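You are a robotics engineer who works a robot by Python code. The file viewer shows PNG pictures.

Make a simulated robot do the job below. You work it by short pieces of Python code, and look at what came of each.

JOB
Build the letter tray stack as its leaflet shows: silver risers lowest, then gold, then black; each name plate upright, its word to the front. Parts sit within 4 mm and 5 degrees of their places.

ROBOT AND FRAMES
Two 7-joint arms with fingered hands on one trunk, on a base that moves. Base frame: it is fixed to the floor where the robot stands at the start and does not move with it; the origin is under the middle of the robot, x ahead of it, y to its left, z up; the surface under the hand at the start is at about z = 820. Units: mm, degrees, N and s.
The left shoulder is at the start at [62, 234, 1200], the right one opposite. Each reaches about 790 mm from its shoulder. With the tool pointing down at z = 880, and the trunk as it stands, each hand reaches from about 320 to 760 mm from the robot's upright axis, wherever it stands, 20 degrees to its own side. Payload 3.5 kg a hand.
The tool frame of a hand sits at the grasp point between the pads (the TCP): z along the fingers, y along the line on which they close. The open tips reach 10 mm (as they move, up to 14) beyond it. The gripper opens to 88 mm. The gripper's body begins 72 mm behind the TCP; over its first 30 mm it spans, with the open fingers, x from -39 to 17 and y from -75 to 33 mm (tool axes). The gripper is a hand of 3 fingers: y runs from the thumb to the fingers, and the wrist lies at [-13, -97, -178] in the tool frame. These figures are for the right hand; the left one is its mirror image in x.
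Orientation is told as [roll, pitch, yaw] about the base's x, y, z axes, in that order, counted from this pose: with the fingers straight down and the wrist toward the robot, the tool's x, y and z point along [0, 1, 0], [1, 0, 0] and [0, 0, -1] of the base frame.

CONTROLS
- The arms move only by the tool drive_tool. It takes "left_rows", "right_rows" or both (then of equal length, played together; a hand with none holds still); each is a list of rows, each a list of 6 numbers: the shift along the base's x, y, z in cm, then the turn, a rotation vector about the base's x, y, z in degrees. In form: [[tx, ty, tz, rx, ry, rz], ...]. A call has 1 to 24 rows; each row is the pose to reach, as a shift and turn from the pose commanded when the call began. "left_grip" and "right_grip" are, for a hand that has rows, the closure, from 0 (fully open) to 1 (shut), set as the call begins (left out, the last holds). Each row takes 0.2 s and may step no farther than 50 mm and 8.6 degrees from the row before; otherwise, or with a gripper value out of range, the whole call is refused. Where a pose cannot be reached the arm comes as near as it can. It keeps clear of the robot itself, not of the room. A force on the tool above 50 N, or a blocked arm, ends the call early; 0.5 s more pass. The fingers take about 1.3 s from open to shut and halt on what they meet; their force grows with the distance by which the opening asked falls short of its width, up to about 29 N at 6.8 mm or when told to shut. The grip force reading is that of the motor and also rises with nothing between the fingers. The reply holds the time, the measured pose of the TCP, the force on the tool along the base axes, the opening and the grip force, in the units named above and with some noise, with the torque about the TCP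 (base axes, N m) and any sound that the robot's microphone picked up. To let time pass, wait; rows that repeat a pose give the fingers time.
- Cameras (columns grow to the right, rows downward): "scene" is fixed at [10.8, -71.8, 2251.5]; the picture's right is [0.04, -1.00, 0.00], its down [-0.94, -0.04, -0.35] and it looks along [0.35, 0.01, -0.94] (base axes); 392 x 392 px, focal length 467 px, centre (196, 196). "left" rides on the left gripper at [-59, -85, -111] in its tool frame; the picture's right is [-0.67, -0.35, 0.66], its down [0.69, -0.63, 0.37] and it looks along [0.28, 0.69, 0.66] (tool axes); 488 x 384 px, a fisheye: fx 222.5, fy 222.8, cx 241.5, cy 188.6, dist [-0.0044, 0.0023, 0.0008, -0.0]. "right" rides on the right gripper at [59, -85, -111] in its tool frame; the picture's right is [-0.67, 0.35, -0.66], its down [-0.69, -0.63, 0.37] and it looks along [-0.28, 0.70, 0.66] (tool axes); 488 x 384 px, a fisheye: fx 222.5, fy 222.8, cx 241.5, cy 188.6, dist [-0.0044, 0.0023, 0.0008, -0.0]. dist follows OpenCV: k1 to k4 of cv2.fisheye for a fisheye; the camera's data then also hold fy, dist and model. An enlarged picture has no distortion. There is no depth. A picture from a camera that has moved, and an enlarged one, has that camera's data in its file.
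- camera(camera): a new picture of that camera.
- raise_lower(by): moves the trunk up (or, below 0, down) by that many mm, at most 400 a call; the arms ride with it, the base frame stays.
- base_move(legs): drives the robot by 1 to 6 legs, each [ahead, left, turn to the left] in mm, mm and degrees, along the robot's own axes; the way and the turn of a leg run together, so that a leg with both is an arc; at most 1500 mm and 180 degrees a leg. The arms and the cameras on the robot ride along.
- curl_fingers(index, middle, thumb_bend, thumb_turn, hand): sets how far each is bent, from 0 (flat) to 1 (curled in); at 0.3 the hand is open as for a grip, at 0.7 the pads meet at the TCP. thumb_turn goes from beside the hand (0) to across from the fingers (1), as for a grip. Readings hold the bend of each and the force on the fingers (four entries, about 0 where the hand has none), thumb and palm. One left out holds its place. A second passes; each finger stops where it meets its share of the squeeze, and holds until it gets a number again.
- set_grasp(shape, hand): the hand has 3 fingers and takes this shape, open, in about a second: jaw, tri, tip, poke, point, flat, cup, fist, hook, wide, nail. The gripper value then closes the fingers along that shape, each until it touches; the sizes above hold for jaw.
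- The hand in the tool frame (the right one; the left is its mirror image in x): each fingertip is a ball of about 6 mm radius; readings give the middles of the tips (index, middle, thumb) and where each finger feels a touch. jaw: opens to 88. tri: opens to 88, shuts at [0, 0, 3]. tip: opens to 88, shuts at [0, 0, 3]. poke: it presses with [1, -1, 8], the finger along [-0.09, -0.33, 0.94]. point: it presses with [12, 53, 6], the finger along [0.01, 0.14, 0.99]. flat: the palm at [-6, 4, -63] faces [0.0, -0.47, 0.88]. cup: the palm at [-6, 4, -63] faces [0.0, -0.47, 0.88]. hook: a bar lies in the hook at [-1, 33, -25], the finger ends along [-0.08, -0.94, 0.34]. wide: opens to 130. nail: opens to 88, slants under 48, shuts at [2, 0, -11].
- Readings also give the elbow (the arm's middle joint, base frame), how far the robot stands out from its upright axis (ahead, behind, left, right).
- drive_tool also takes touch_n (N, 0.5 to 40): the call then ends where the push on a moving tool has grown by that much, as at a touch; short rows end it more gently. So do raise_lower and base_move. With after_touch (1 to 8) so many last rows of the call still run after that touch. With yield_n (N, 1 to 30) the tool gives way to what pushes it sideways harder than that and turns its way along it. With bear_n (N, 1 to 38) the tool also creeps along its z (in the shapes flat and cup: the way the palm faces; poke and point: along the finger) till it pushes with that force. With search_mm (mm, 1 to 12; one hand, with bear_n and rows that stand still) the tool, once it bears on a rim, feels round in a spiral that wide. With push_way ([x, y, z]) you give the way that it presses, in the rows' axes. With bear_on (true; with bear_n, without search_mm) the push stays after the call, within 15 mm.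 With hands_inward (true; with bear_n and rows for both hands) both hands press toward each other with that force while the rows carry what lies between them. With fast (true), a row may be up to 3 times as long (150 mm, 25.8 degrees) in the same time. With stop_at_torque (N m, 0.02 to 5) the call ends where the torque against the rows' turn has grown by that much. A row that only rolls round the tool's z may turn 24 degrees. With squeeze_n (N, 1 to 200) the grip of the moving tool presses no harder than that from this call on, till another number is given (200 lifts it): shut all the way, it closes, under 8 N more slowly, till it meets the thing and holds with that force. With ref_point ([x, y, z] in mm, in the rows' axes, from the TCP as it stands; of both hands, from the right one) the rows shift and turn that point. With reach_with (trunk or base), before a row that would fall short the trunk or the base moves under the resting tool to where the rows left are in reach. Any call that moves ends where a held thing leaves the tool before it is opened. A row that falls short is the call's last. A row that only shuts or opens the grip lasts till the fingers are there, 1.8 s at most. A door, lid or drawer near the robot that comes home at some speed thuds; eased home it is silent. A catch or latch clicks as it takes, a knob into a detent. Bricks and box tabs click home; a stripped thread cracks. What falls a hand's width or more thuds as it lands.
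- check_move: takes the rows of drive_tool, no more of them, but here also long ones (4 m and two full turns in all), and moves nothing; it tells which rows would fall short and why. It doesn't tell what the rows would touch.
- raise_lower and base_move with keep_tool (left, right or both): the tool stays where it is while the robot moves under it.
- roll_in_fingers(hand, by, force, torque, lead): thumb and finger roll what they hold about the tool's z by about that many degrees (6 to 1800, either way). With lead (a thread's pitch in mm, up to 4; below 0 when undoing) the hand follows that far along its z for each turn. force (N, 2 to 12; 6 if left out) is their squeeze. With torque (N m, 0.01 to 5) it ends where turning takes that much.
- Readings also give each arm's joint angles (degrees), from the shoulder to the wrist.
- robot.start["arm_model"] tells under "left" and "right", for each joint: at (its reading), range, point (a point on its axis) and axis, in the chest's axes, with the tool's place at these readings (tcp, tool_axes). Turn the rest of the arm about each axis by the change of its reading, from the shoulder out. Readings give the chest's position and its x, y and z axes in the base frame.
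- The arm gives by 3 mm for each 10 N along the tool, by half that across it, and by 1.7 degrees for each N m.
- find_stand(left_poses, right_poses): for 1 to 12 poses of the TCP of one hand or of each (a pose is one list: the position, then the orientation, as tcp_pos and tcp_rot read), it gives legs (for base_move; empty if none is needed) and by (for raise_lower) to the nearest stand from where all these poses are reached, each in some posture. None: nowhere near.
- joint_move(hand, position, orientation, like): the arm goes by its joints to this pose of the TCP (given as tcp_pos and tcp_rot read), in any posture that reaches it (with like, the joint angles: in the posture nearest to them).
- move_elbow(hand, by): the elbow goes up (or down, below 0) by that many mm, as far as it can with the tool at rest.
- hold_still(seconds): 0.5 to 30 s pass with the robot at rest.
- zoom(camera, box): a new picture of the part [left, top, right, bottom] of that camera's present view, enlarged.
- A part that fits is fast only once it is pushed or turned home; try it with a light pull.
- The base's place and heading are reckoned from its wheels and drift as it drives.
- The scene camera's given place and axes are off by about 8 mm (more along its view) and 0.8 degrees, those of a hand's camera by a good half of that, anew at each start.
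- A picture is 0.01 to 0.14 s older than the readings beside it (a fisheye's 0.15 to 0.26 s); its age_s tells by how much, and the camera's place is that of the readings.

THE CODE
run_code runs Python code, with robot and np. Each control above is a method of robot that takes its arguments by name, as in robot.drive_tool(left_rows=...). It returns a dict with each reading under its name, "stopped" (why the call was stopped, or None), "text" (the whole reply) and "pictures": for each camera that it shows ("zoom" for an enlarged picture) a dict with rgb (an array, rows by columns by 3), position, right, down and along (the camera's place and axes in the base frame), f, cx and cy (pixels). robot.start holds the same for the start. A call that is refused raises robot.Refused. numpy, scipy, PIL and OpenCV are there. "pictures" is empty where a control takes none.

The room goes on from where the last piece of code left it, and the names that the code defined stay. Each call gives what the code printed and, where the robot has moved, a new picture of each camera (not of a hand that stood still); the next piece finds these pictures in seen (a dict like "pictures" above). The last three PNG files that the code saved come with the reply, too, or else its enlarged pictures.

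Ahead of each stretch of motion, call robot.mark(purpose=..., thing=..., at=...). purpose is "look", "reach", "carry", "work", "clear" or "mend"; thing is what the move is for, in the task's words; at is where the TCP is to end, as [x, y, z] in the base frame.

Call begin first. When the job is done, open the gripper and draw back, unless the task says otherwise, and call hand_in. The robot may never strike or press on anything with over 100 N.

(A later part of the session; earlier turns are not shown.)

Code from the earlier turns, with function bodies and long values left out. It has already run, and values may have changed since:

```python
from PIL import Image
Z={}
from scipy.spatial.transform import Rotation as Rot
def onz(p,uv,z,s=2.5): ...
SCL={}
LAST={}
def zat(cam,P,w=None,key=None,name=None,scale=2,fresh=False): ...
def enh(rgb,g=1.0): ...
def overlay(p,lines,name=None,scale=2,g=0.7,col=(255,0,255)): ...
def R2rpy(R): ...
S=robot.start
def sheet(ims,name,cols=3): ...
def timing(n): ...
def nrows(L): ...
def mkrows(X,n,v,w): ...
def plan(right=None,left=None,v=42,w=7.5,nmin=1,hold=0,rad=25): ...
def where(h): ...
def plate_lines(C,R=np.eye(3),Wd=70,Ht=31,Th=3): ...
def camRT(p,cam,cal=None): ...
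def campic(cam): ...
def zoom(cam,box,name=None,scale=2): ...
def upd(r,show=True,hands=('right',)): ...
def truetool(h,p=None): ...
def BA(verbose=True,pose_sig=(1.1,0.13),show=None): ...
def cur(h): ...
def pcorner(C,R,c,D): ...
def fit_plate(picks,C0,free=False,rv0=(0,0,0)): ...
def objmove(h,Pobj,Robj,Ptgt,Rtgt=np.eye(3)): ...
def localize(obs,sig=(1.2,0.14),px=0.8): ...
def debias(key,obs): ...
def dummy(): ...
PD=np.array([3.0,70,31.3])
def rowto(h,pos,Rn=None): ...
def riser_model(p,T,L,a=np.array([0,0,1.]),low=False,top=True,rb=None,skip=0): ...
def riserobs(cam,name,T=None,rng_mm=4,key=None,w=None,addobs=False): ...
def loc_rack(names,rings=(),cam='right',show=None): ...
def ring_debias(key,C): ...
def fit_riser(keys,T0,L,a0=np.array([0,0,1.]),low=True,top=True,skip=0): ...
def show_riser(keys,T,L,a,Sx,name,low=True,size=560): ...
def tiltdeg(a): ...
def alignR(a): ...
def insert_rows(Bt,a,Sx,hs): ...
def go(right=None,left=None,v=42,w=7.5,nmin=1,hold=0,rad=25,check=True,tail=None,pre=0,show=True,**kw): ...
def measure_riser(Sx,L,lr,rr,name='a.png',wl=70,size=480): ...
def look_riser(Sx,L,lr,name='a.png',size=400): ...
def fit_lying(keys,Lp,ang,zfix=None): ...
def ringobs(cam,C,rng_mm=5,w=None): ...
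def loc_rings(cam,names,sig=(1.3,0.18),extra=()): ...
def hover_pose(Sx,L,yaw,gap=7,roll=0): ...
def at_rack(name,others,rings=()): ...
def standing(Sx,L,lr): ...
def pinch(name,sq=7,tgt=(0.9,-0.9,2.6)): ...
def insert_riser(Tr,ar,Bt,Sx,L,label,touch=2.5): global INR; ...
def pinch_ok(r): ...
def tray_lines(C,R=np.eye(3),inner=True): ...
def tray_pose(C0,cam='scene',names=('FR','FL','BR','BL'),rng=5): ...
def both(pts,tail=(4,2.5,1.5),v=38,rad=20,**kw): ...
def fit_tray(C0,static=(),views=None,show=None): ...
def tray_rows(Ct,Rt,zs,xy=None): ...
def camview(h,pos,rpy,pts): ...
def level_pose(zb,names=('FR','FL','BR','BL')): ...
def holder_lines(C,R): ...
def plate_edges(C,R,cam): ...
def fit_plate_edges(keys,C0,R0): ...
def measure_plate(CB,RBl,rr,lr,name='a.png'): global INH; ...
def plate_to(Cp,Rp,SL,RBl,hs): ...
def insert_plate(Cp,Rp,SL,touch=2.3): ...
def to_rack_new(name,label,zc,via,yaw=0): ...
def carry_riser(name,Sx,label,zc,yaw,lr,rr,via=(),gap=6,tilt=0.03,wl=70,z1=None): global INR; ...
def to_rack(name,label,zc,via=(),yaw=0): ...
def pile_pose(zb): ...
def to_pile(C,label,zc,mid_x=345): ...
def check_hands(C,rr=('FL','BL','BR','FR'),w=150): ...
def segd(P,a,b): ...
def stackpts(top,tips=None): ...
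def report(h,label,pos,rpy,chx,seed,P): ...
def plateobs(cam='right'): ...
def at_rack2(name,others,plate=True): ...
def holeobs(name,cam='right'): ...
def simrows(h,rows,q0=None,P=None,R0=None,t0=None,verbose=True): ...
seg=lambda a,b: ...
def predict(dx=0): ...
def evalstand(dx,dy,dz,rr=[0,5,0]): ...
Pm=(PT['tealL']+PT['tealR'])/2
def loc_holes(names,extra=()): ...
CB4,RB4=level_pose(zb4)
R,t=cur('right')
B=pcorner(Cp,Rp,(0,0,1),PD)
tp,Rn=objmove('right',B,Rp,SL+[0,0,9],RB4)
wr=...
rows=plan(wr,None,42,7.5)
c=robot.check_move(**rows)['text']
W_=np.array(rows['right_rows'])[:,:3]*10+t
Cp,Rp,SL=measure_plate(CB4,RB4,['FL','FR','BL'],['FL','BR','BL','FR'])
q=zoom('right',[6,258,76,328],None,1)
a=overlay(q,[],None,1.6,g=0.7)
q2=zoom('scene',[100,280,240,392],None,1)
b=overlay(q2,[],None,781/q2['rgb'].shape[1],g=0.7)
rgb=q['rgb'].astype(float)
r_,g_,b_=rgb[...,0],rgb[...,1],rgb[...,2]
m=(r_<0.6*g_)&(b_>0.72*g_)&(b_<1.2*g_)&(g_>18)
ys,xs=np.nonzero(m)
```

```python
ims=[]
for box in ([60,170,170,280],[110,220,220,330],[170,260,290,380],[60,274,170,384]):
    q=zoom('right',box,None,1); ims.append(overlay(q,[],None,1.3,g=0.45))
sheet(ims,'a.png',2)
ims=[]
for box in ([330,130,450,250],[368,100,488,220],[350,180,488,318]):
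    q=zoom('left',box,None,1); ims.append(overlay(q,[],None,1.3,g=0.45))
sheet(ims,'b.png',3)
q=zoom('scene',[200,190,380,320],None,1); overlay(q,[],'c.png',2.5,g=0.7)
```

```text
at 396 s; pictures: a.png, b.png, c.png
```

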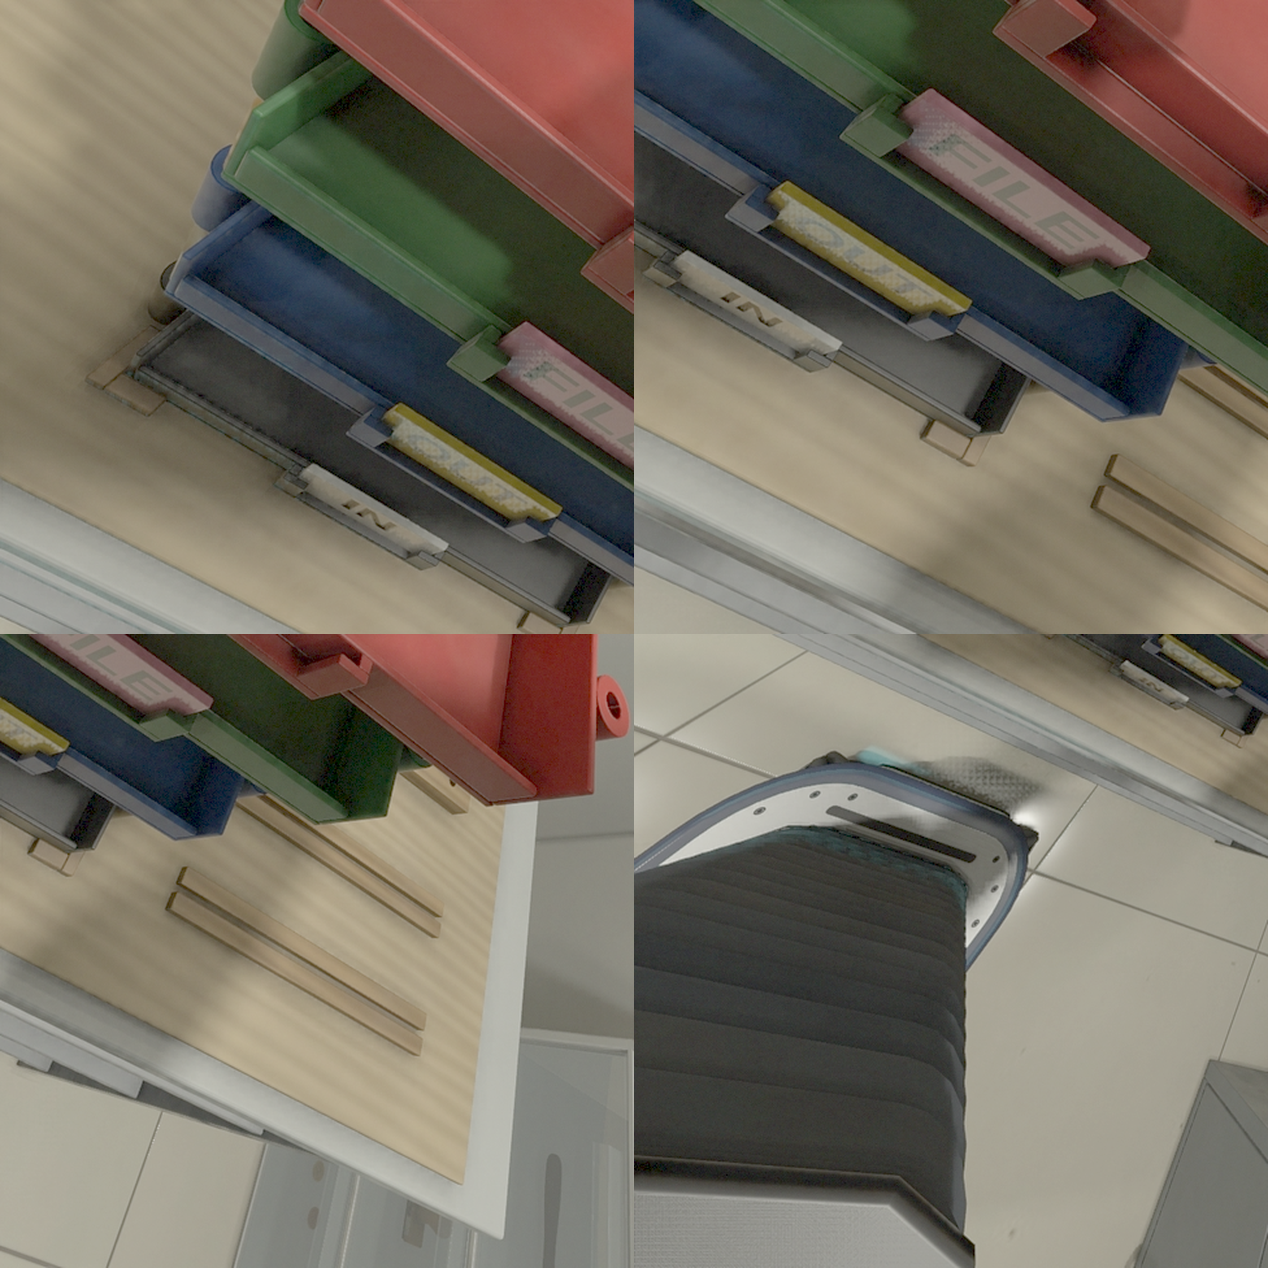

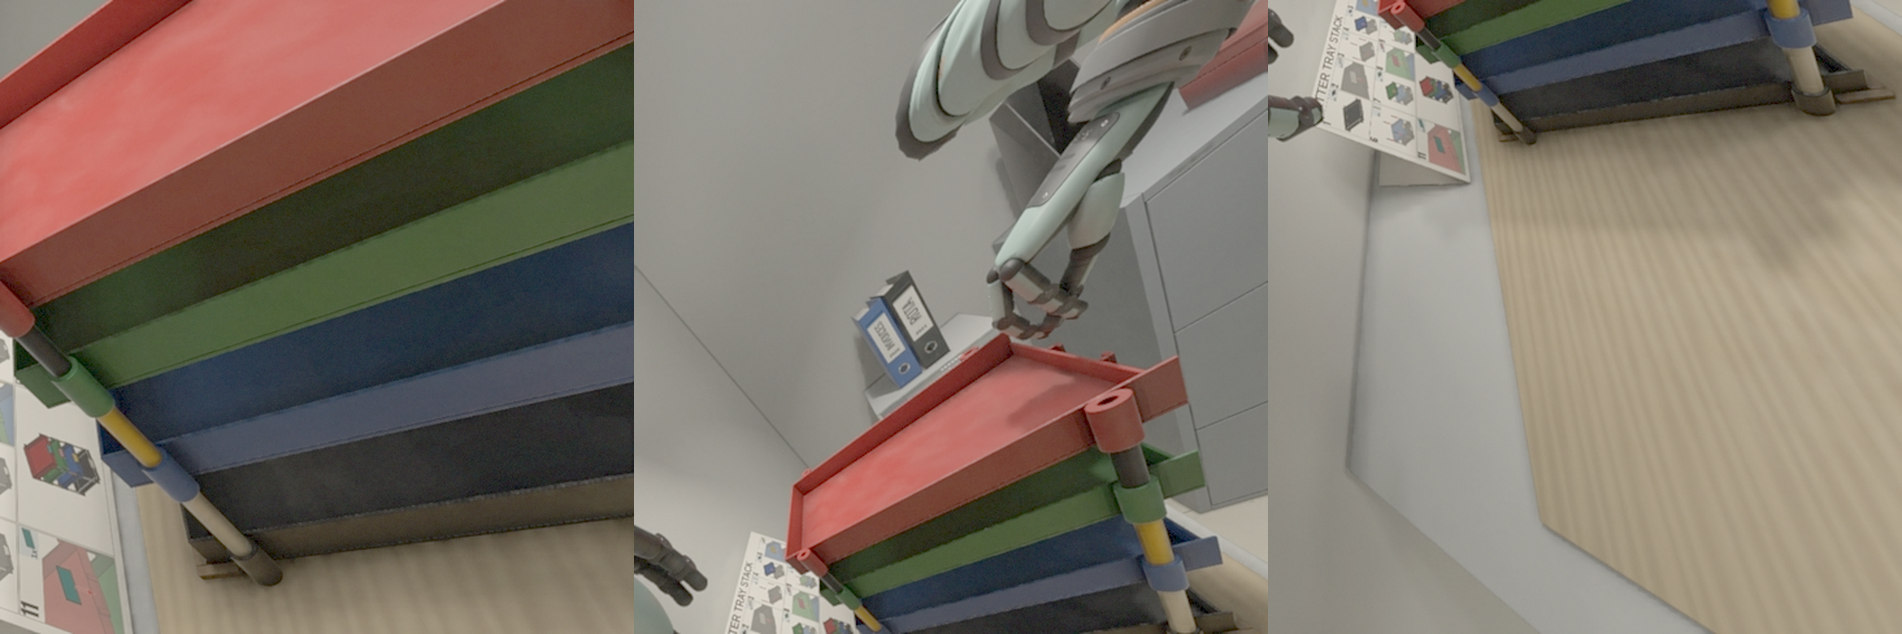

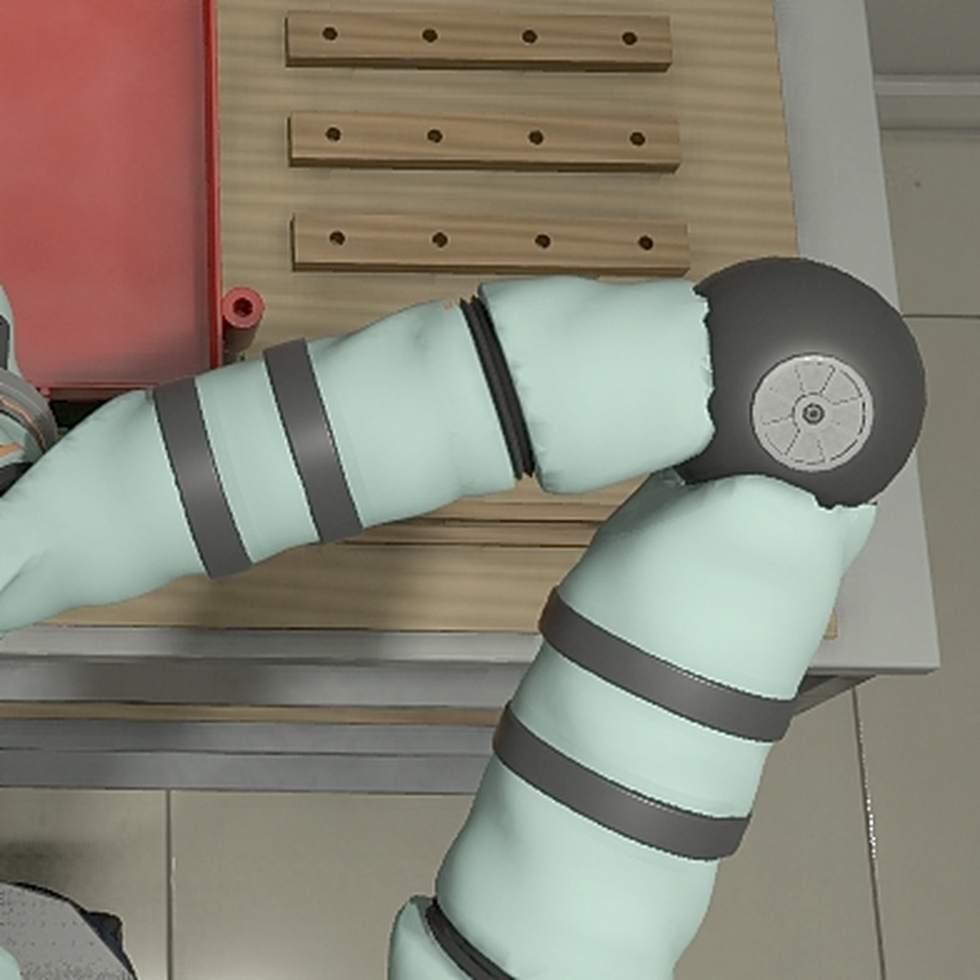

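```python
R,t=cur('right')
robot.mark(purpose='mend',thing='teal POST name plate',at=[390,-400,1080])
r=go(right=[([335,-100,1218],None,20),([398,-280,1215],[0,-3,0],60),([390,-400,1080],[0,0,10])],right_grip=0.55,v=42)
q=zoom('scene',[190,150,350,310],None,1); overlay(q,[],'a.png',2.4,g=0.7)
```

```text
t 399.6 stopped: None
  right [387.0, -404.0, 1079.9] [0.1, -0.2, 10.2] F [-0.1, 0.0, -0.5] T [0.04, 0.03, -0.02] w 39.3 g 0.2 
     q [57.6, 105.6, -67.4, 117.3, 94.0, -42.4, 36.9] elb [31.9, -526.0, 1343.4] ff [0.0, 0.0, 0.1, 0.1, 0.0, 0.0] tips [[5.1, 25.3, 3.8], [-10.5, 26.1, 2.1], [-0.2, -27.5, 3.0]]
    right joints allow a turn about the tool's z of [90.0, -100.0]
at 400 s; pictures: scene, right, a.png
```

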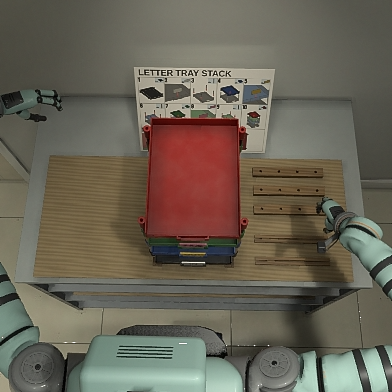

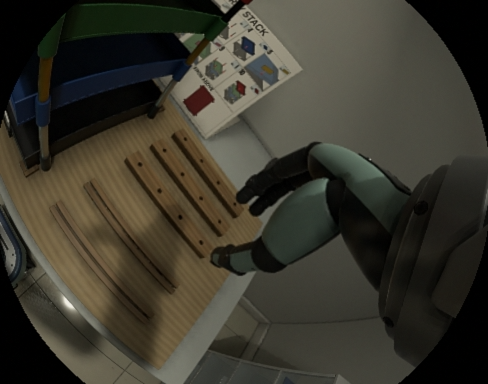

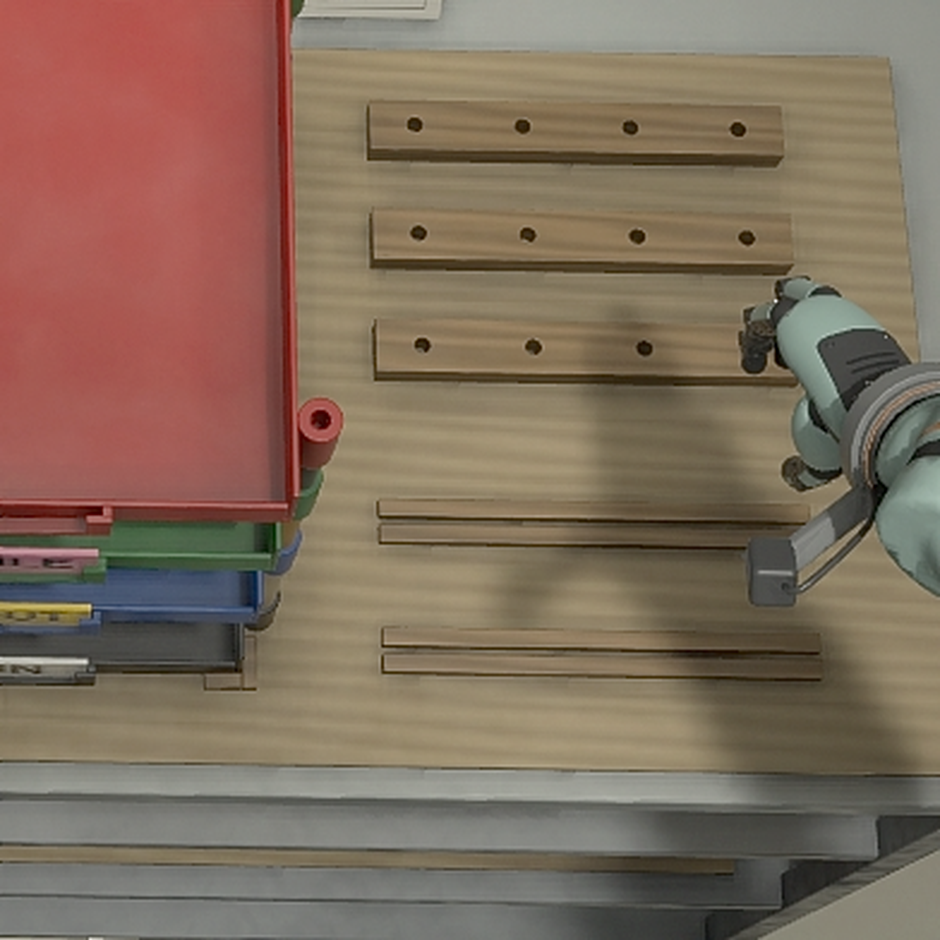

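```python
ims=[]
for box in ([10,20,130,140],[90,0,220,130],[10,90,130,210],[90,70,210,190]):
    q=zoom('right',box,None,1); ims.append(overlay(q,[],None,1.4,g=0.4))
sheet(ims,'a.png',2)
ims=[]
for box in ([0,190,110,300],[30,270,144,384],[130,264,250,384],[220,264,340,384]):
    q=zoom('right',box,None,1); ims.append(overlay(q,[],None,1.4,g=0.6))
sheet(ims,'b.png',2)
ims=[]
for box in ([0,196,196,392],[196,196,392,392],[0,20,196,216],[196,20,392,216]):
    q=zoom('scene',box,None,1); ims.append(overlay(q,[],None,1.9,g=0.7))
sheet(ims,'c.png',2)
```

```text
at 400 s; pictures: a.png, b.png, c.png
```

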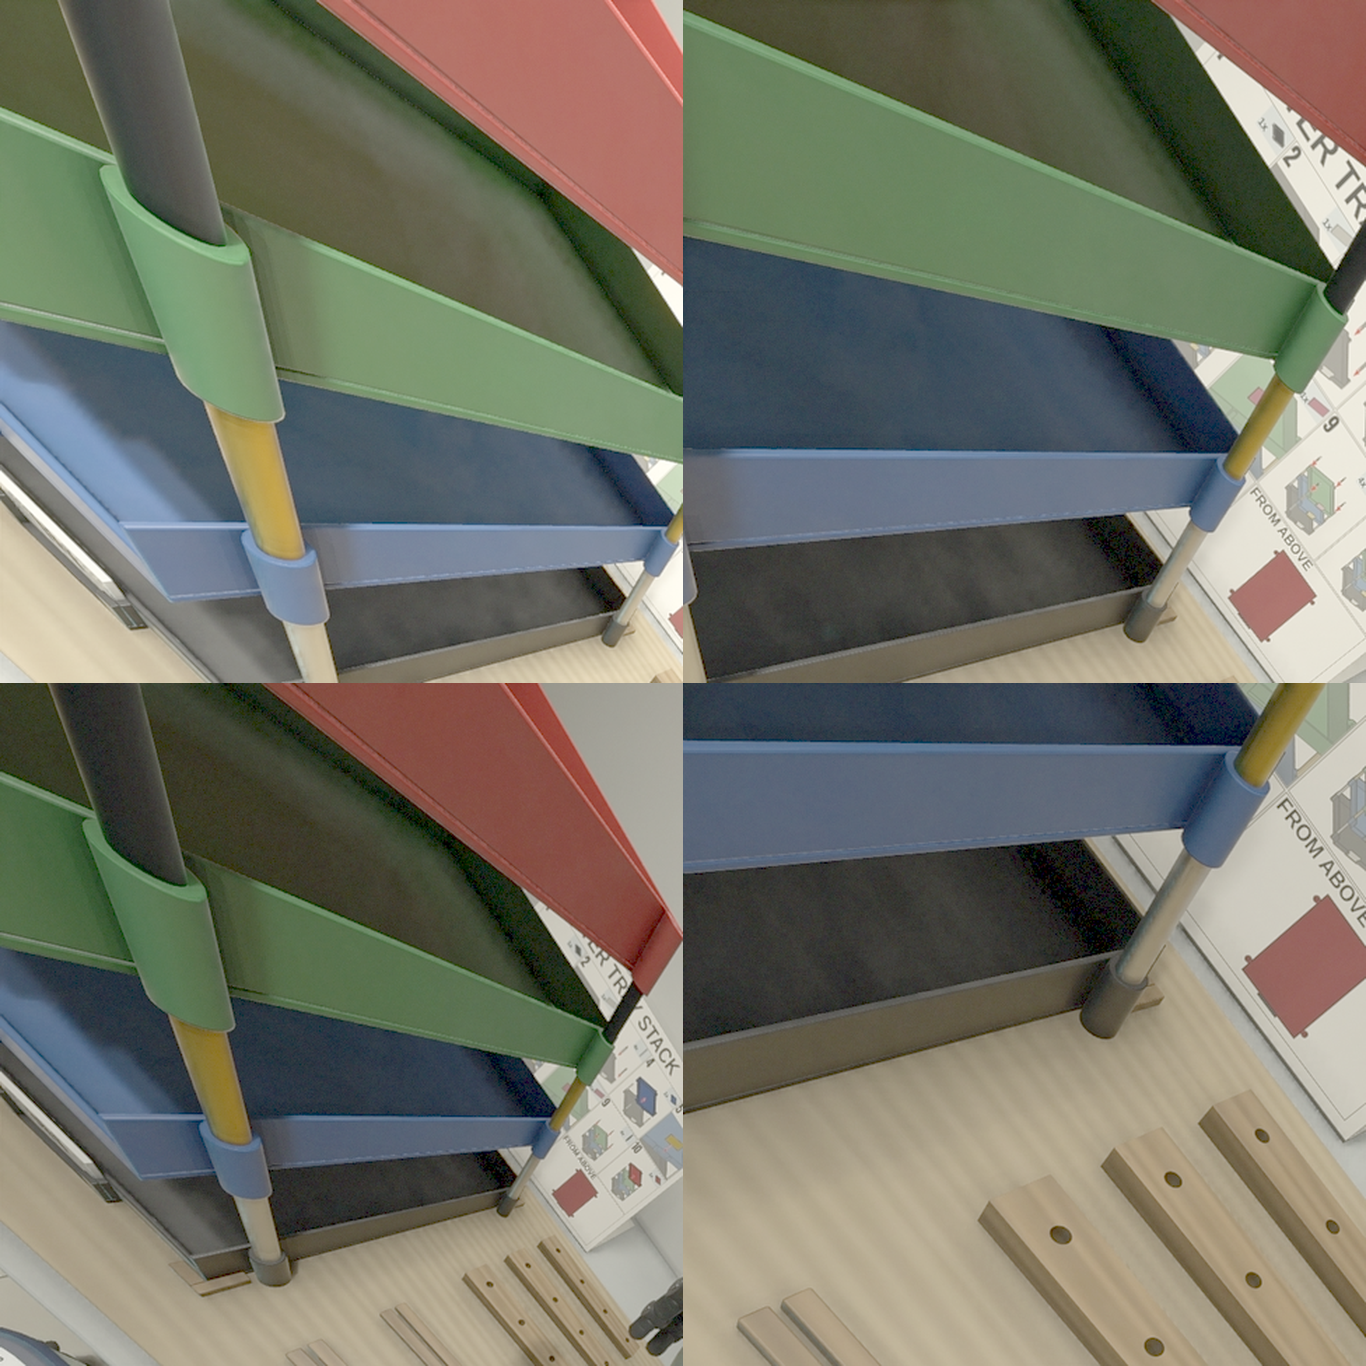

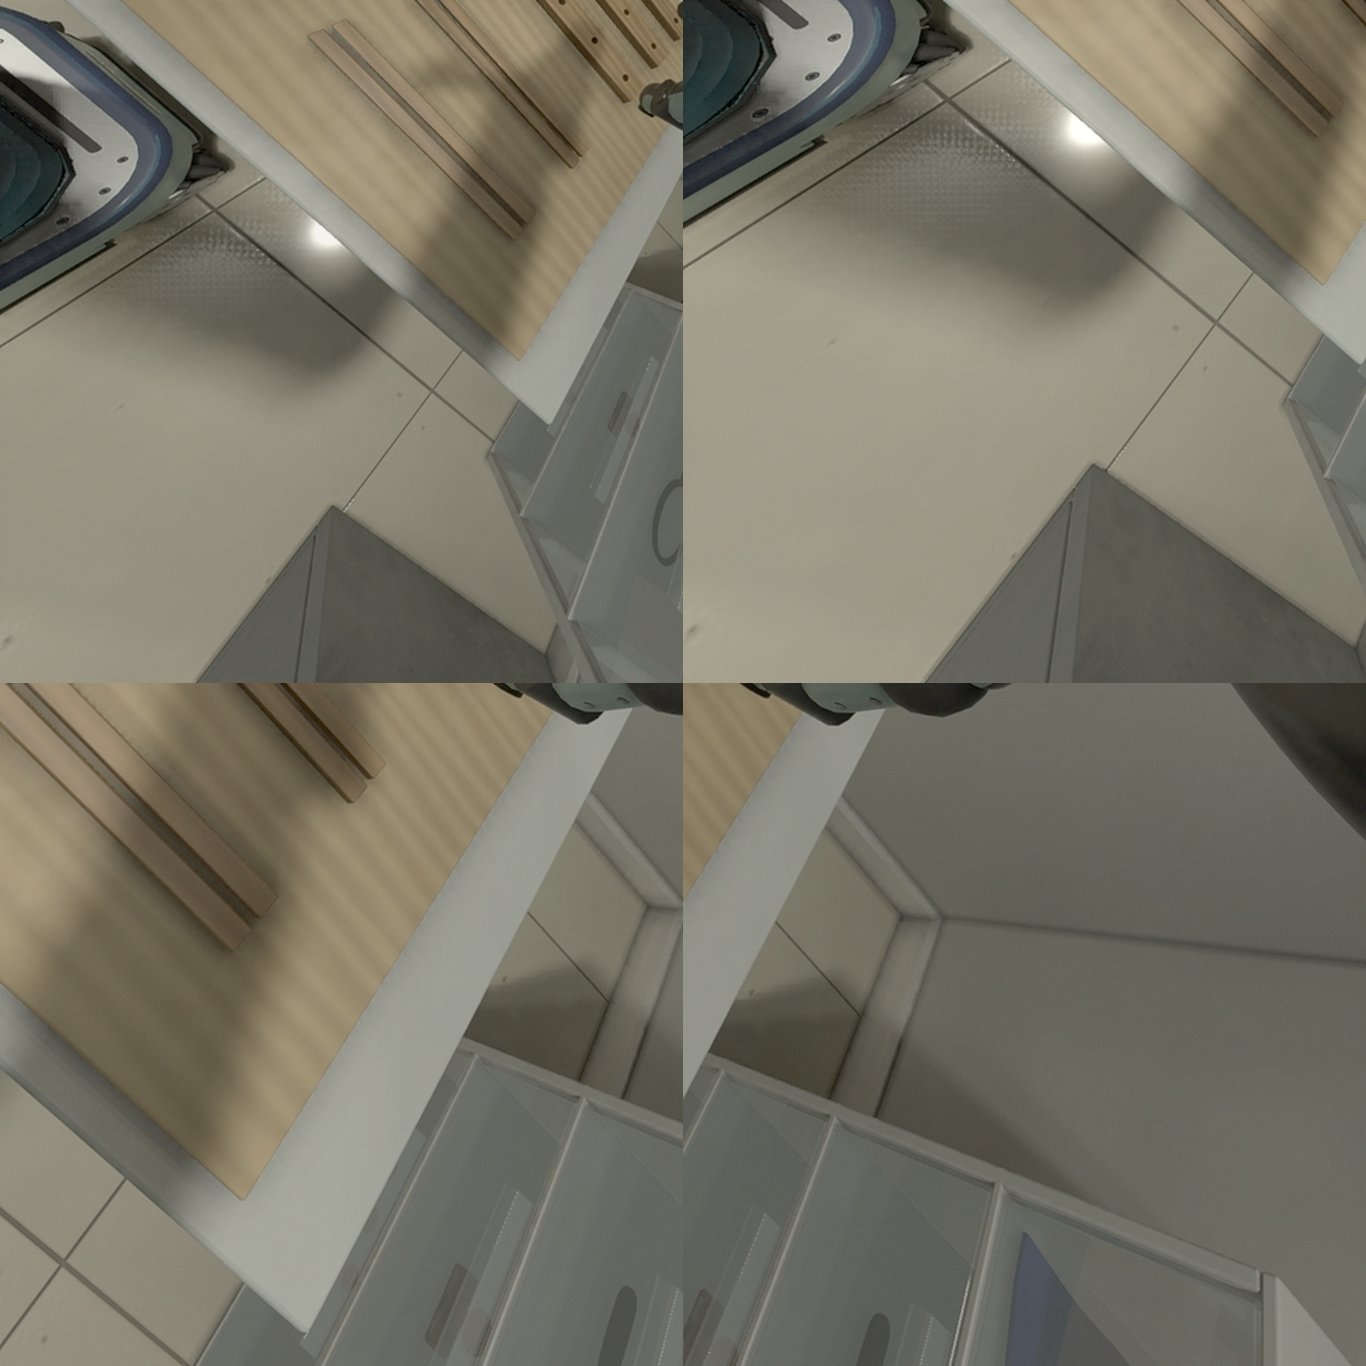

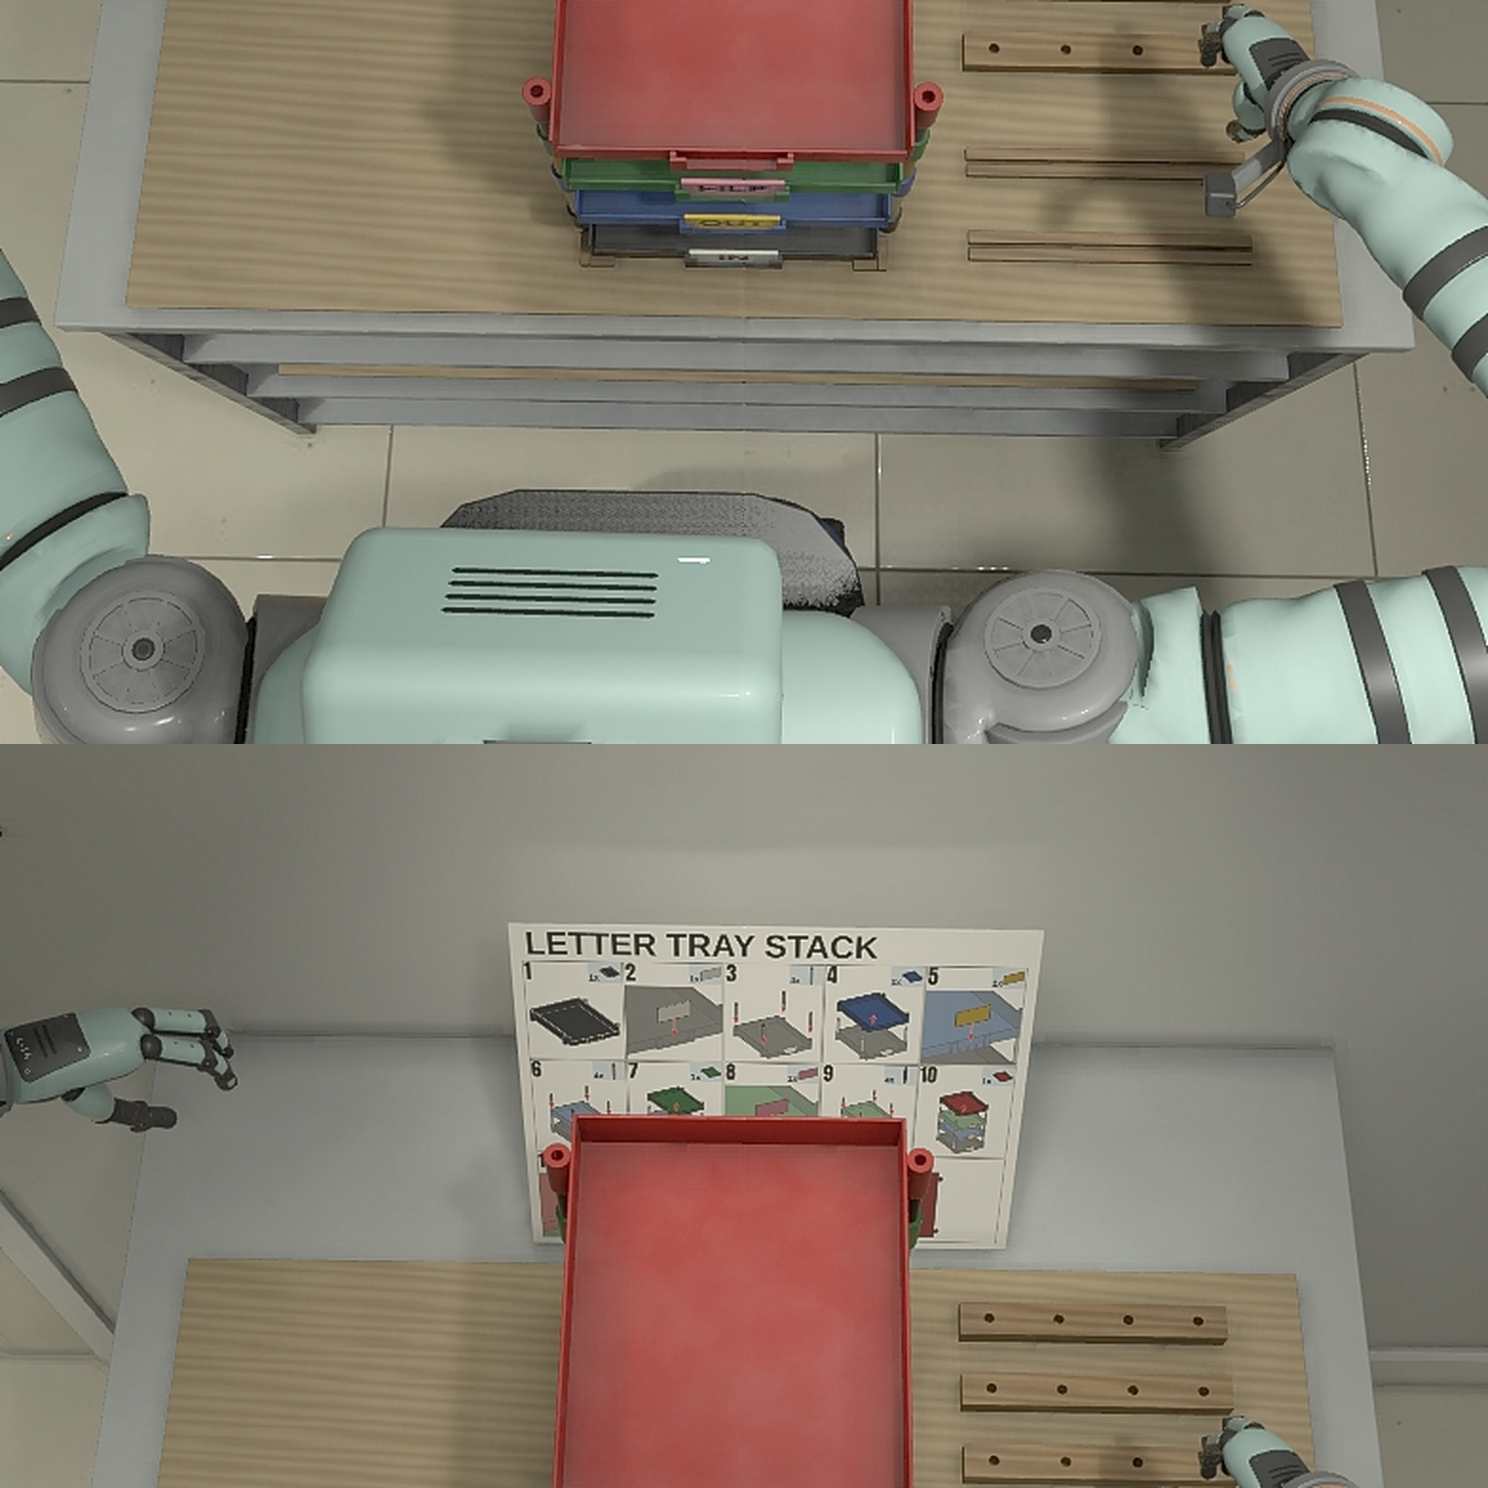

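```python
ims=[]
for box in ([145,220,200,275],[190,220,245,275]):
    q=zoom('scene',box,None,1); ims.append(overlay(q,[],None,2,g=0.45))
sheet(ims,'a.png',2)
ims=[]
for box in ([70,80,140,150],[0,40,70,110]):
    q=zoom('right',box,None,1); ims.append(overlay(q,[],None,1.6,g=0.35))
sheet(ims,'b.png',2)
ZB=[829.5,949.4,1051.3,1135.3]
def visible(C,P):
    d=C-P; ok=True
    for s in np.linspace(0.002,1,400):
        X=P+s*d; x,y=X[0]-477,X[1]+62.5
        if abs(x)>158 or abs(y)>116: return True
        for z0 in ZB:
            h=X[2]-z0
            if 0<h<3.3 and z0>P[2]: return False
            if 0<h<40 and (abs(y)>112.5 or x>155): return False
            if 0<h<22.3 and x<-155: return False
    return True
def cover(cams):
    for z0 in ZB[:3]:
        print('tray',z0)
        for x in np.linspace(620,335,8):
            print('  ',''.join('.' if any(visible(np.array(C,float),np.array([x,y,z0+6])) for C in cams) else '#' for y in np.linspace(40,-165,14)))
CAMS=[LAST['right']['position'],LAST['left']['position'],LAST['scene']['position'],Z['f1']['position']]; print(CAMS)
cover(CAMS)
```

```text
Traceback (most recent call last):
  File "code168", line 26, in <module>
    CAMS=[LAST['right']['position'],LAST['left']['position'],LAST['scene']['position'],Z['f1']['position']]; print(CAMS)
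          ~~~~^^^^^^^^^
KeyError: 'right'
at 400 s; pictures: a.png, b.png
```

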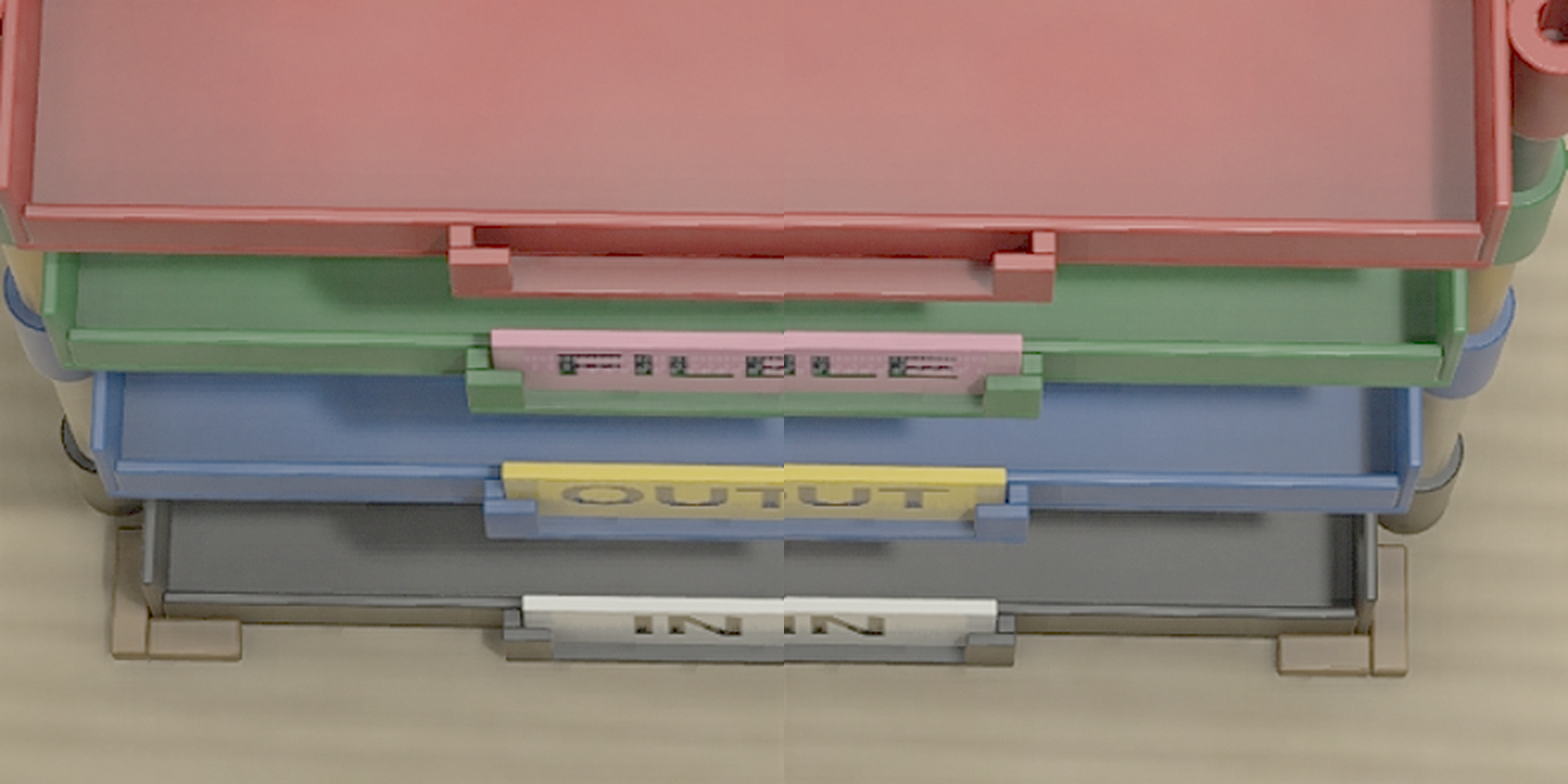

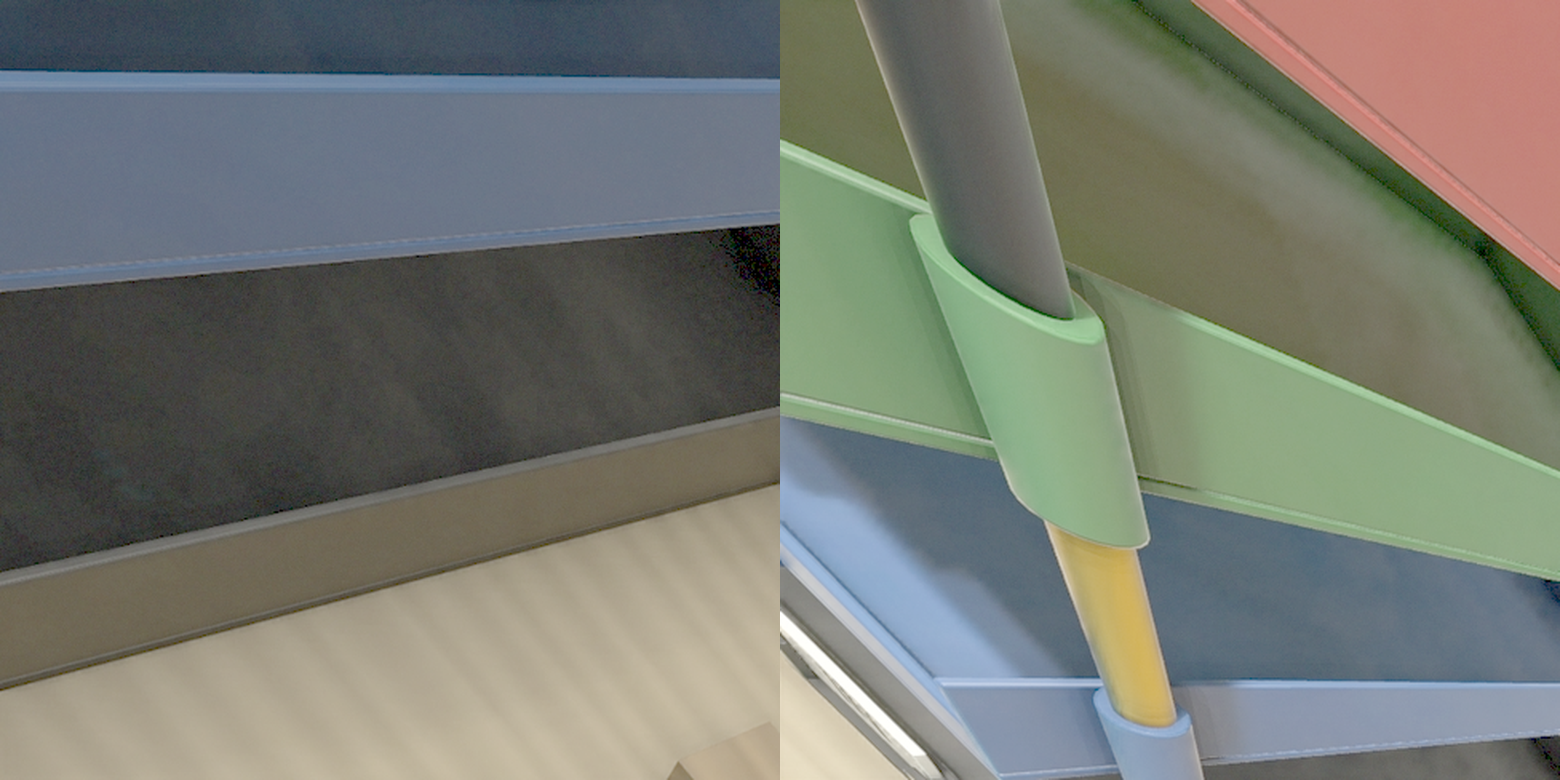

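```python
for cam in ('scene','right','left'): campic(cam)
CAMS=[LAST['right']['position'],LAST['left']['position'],LAST['scene']['position'],Z['f1']['position']]; print(CAMS)
cover(CAMS)
q=zoom('right',[70,80,140,150],None,1); print([np.round(onz(q,np.array([130,490])/1.6,z,1)) for z in (833,)])
dummy()
```

```text
[array([ 293.5, -360.4, 1190.7]), array([ 451.7,  349.1, 1378.6]), array([  10.8,  -71.8, 2251.5]), array([ 223.9,    2.4, 1296.3])]
tray 829.5
   #....####....#
   #....####....#
   #....####....#
   #....####....#
   #....####....#
   #....####....#
   #....####....#
   ..............
tray 949.4
   ##...#......##
   ##...#......##
   ##...#......##
   ##...#......##
   ##...#......##
   ##...#......##
   ##...#......##
   ..............
tray 1051.3
   ..........####
   ..........####
   ..........####
   ..........####
   ..........####
   ..........####
   ..........####
   ..............
[array([ 430., -140.,  833.])]
at 400 s; pictures: _.png
```

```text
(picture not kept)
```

```python
R,t=cur('left')
robot.mark(purpose='look',thing='teal POST name plate',at=(t+[0,0,-220]).tolist())
r=go(left=[(t+[0,0,-220],None)],v=40)
campic('left'); print(LAST['left']['position']); CAMS.append(LAST['left']['position']); cover(CAMS)
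ims=[]
for P_ in ([400,-60,1060],[560,-60,1060],[400,-60,900],[560,-60,900]):
    q=zat('left',P_,w=120); ims.append(overlay(q,[],None,1.4,g=0.4))
sheet(ims,'a.png',2)
```

```text
t 401.6 stopped: None
  left [562.1, 265.4, 1093.4] [-0.3, -25.2, -62.1] F [0.6, 0.5, -0.5] T [-0.03, 0.0, 0.01] w 32.6 g 0.0 
     q [51.3, 47.9, -19.7, 60.7, 129.9, -81.7, -37.5] elb [213.2, 423.4, 1167.0] ff [0.1, 0.1, 0.1, 0.1, 0.0, 0.1] tips [[-5.1, 23.0, 4.1], [10.1, 21.6, 3.3], [0.5, -23.1, 2.0]]
    left joints allow a turn about the tool's z of [30.0, -160.0]
[ 452.5  348.9 1157.7]
tray 829.5
   #............#
   #............#
   #............#
   #............#
   #............#
   #............#
   #............#
   ..............
tray 949.4
   ##............
   ##............
   ##............
   ##............
   ##............
   ##............
   ##............
   ..............
tray 1051.3
   ..............
   ..............
   ..............
   ..............
   ..............
   ..............
   ..............
   ..............
at 402 s; pictures: scene, left, a.png
```

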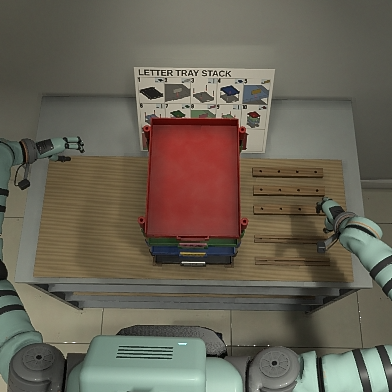

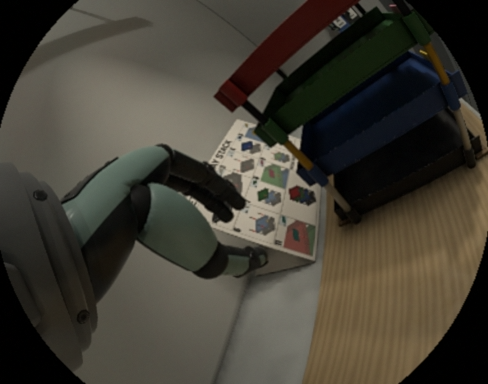

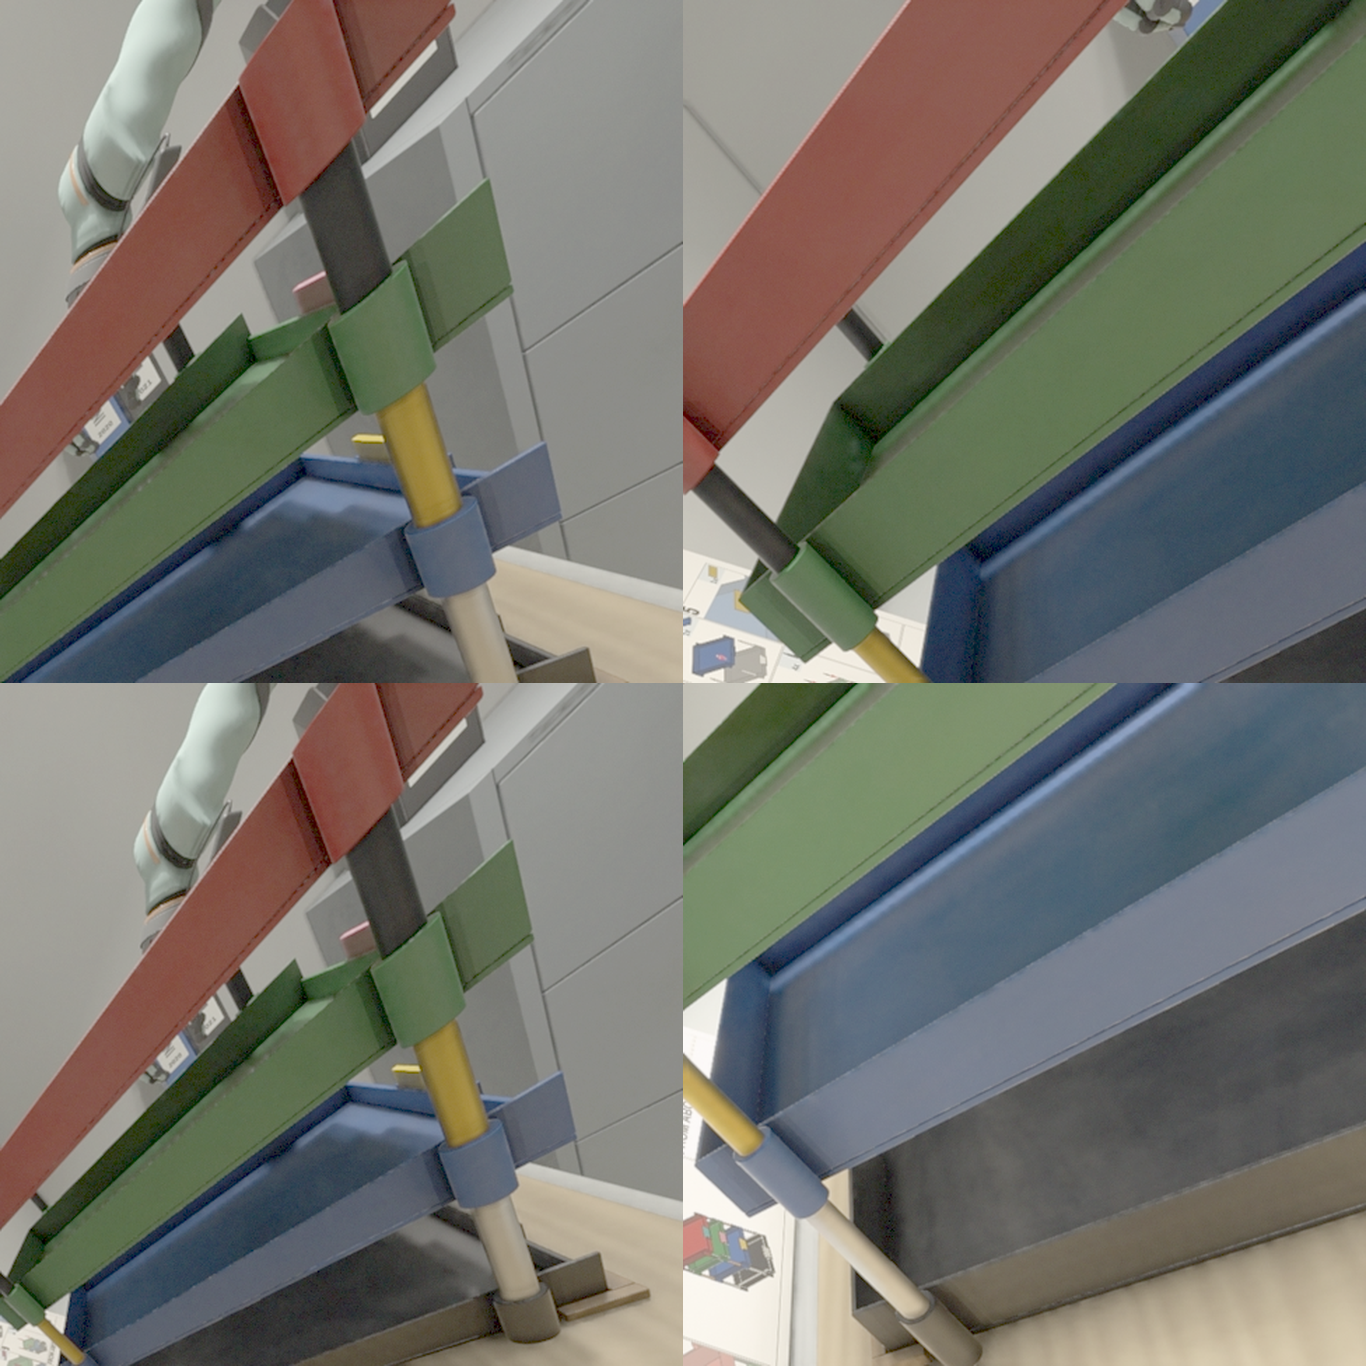

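```python
for z in (5,60,120,200,300,400,500):
    for rpy in ([0,0,0],[0,25,0],[0,-40,0]):
        try:
            f=robot.find_stand(right_poses=[[100,-450,z]+rpy]); print(z,rpy,f['text'][:160].replace('\n',' | '))
        except Exception as e: print(z,rpy,'ERR',e)
q=zoom('scene',[20,250,130,360],None,1); Z['tb']=q; SCL['tb']=1; a=overlay(q,[],None,2,g=0.7)
q=zoom('scene',[280,250,390,360],None,1); Z['tb2']=q; SCL['tb2']=1; b=overlay(q,[],None,2,g=0.7)
sheet([a,b],'a.png')
```

```text
5 [0, 0, 0] legs: None | by: None
5 [0, 25, 0] legs: None | by: None
5 [0, -40, 0] legs: None | by: None
60 [0, 0, 0] legs: None | by: None
60 [0, 25, 0] legs: None | by: None
60 [0, -40, 0] legs: None | by: None
120 [0, 0, 0] legs: None | by: None
120 [0, 25, 0] legs: None | by: None
120 [0, -40, 0] legs: None | by: None
200 [0, 0, 0] legs: [[-75.0, -150.0, 0.0]] | by: -300.0
200 [0, 25, 0] legs: [[0.0, -150.0, 0.0]] | by: -300.0
200 [0, -40, 0] legs: None | by: None
300 [0, 0, 0] legs: [[0.0, -75.0, 0.0]] | by: -300.0
300 [0, 25, 0] legs: [] | by: -300.0
300 [0, -40, 0] legs: [[-150.0, -150.0, 0.0]] | by: -300.0
400 [0, 0, 0] legs: [] | by: -300.0
400 [0, 25, 0] legs: [] | by: -300.0
400 [0, -40, 0] legs: [[-150.0, -75.0, 0.0]] | by: -300.0
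500 [0, 0, 0] legs: [] | by: -200.0
500 [0, 25, 0] legs: [] | by: -200.0
500 [0, -40, 0] legs: [] | by: -300.0
at 402 s; pictures: scene, a.png
```

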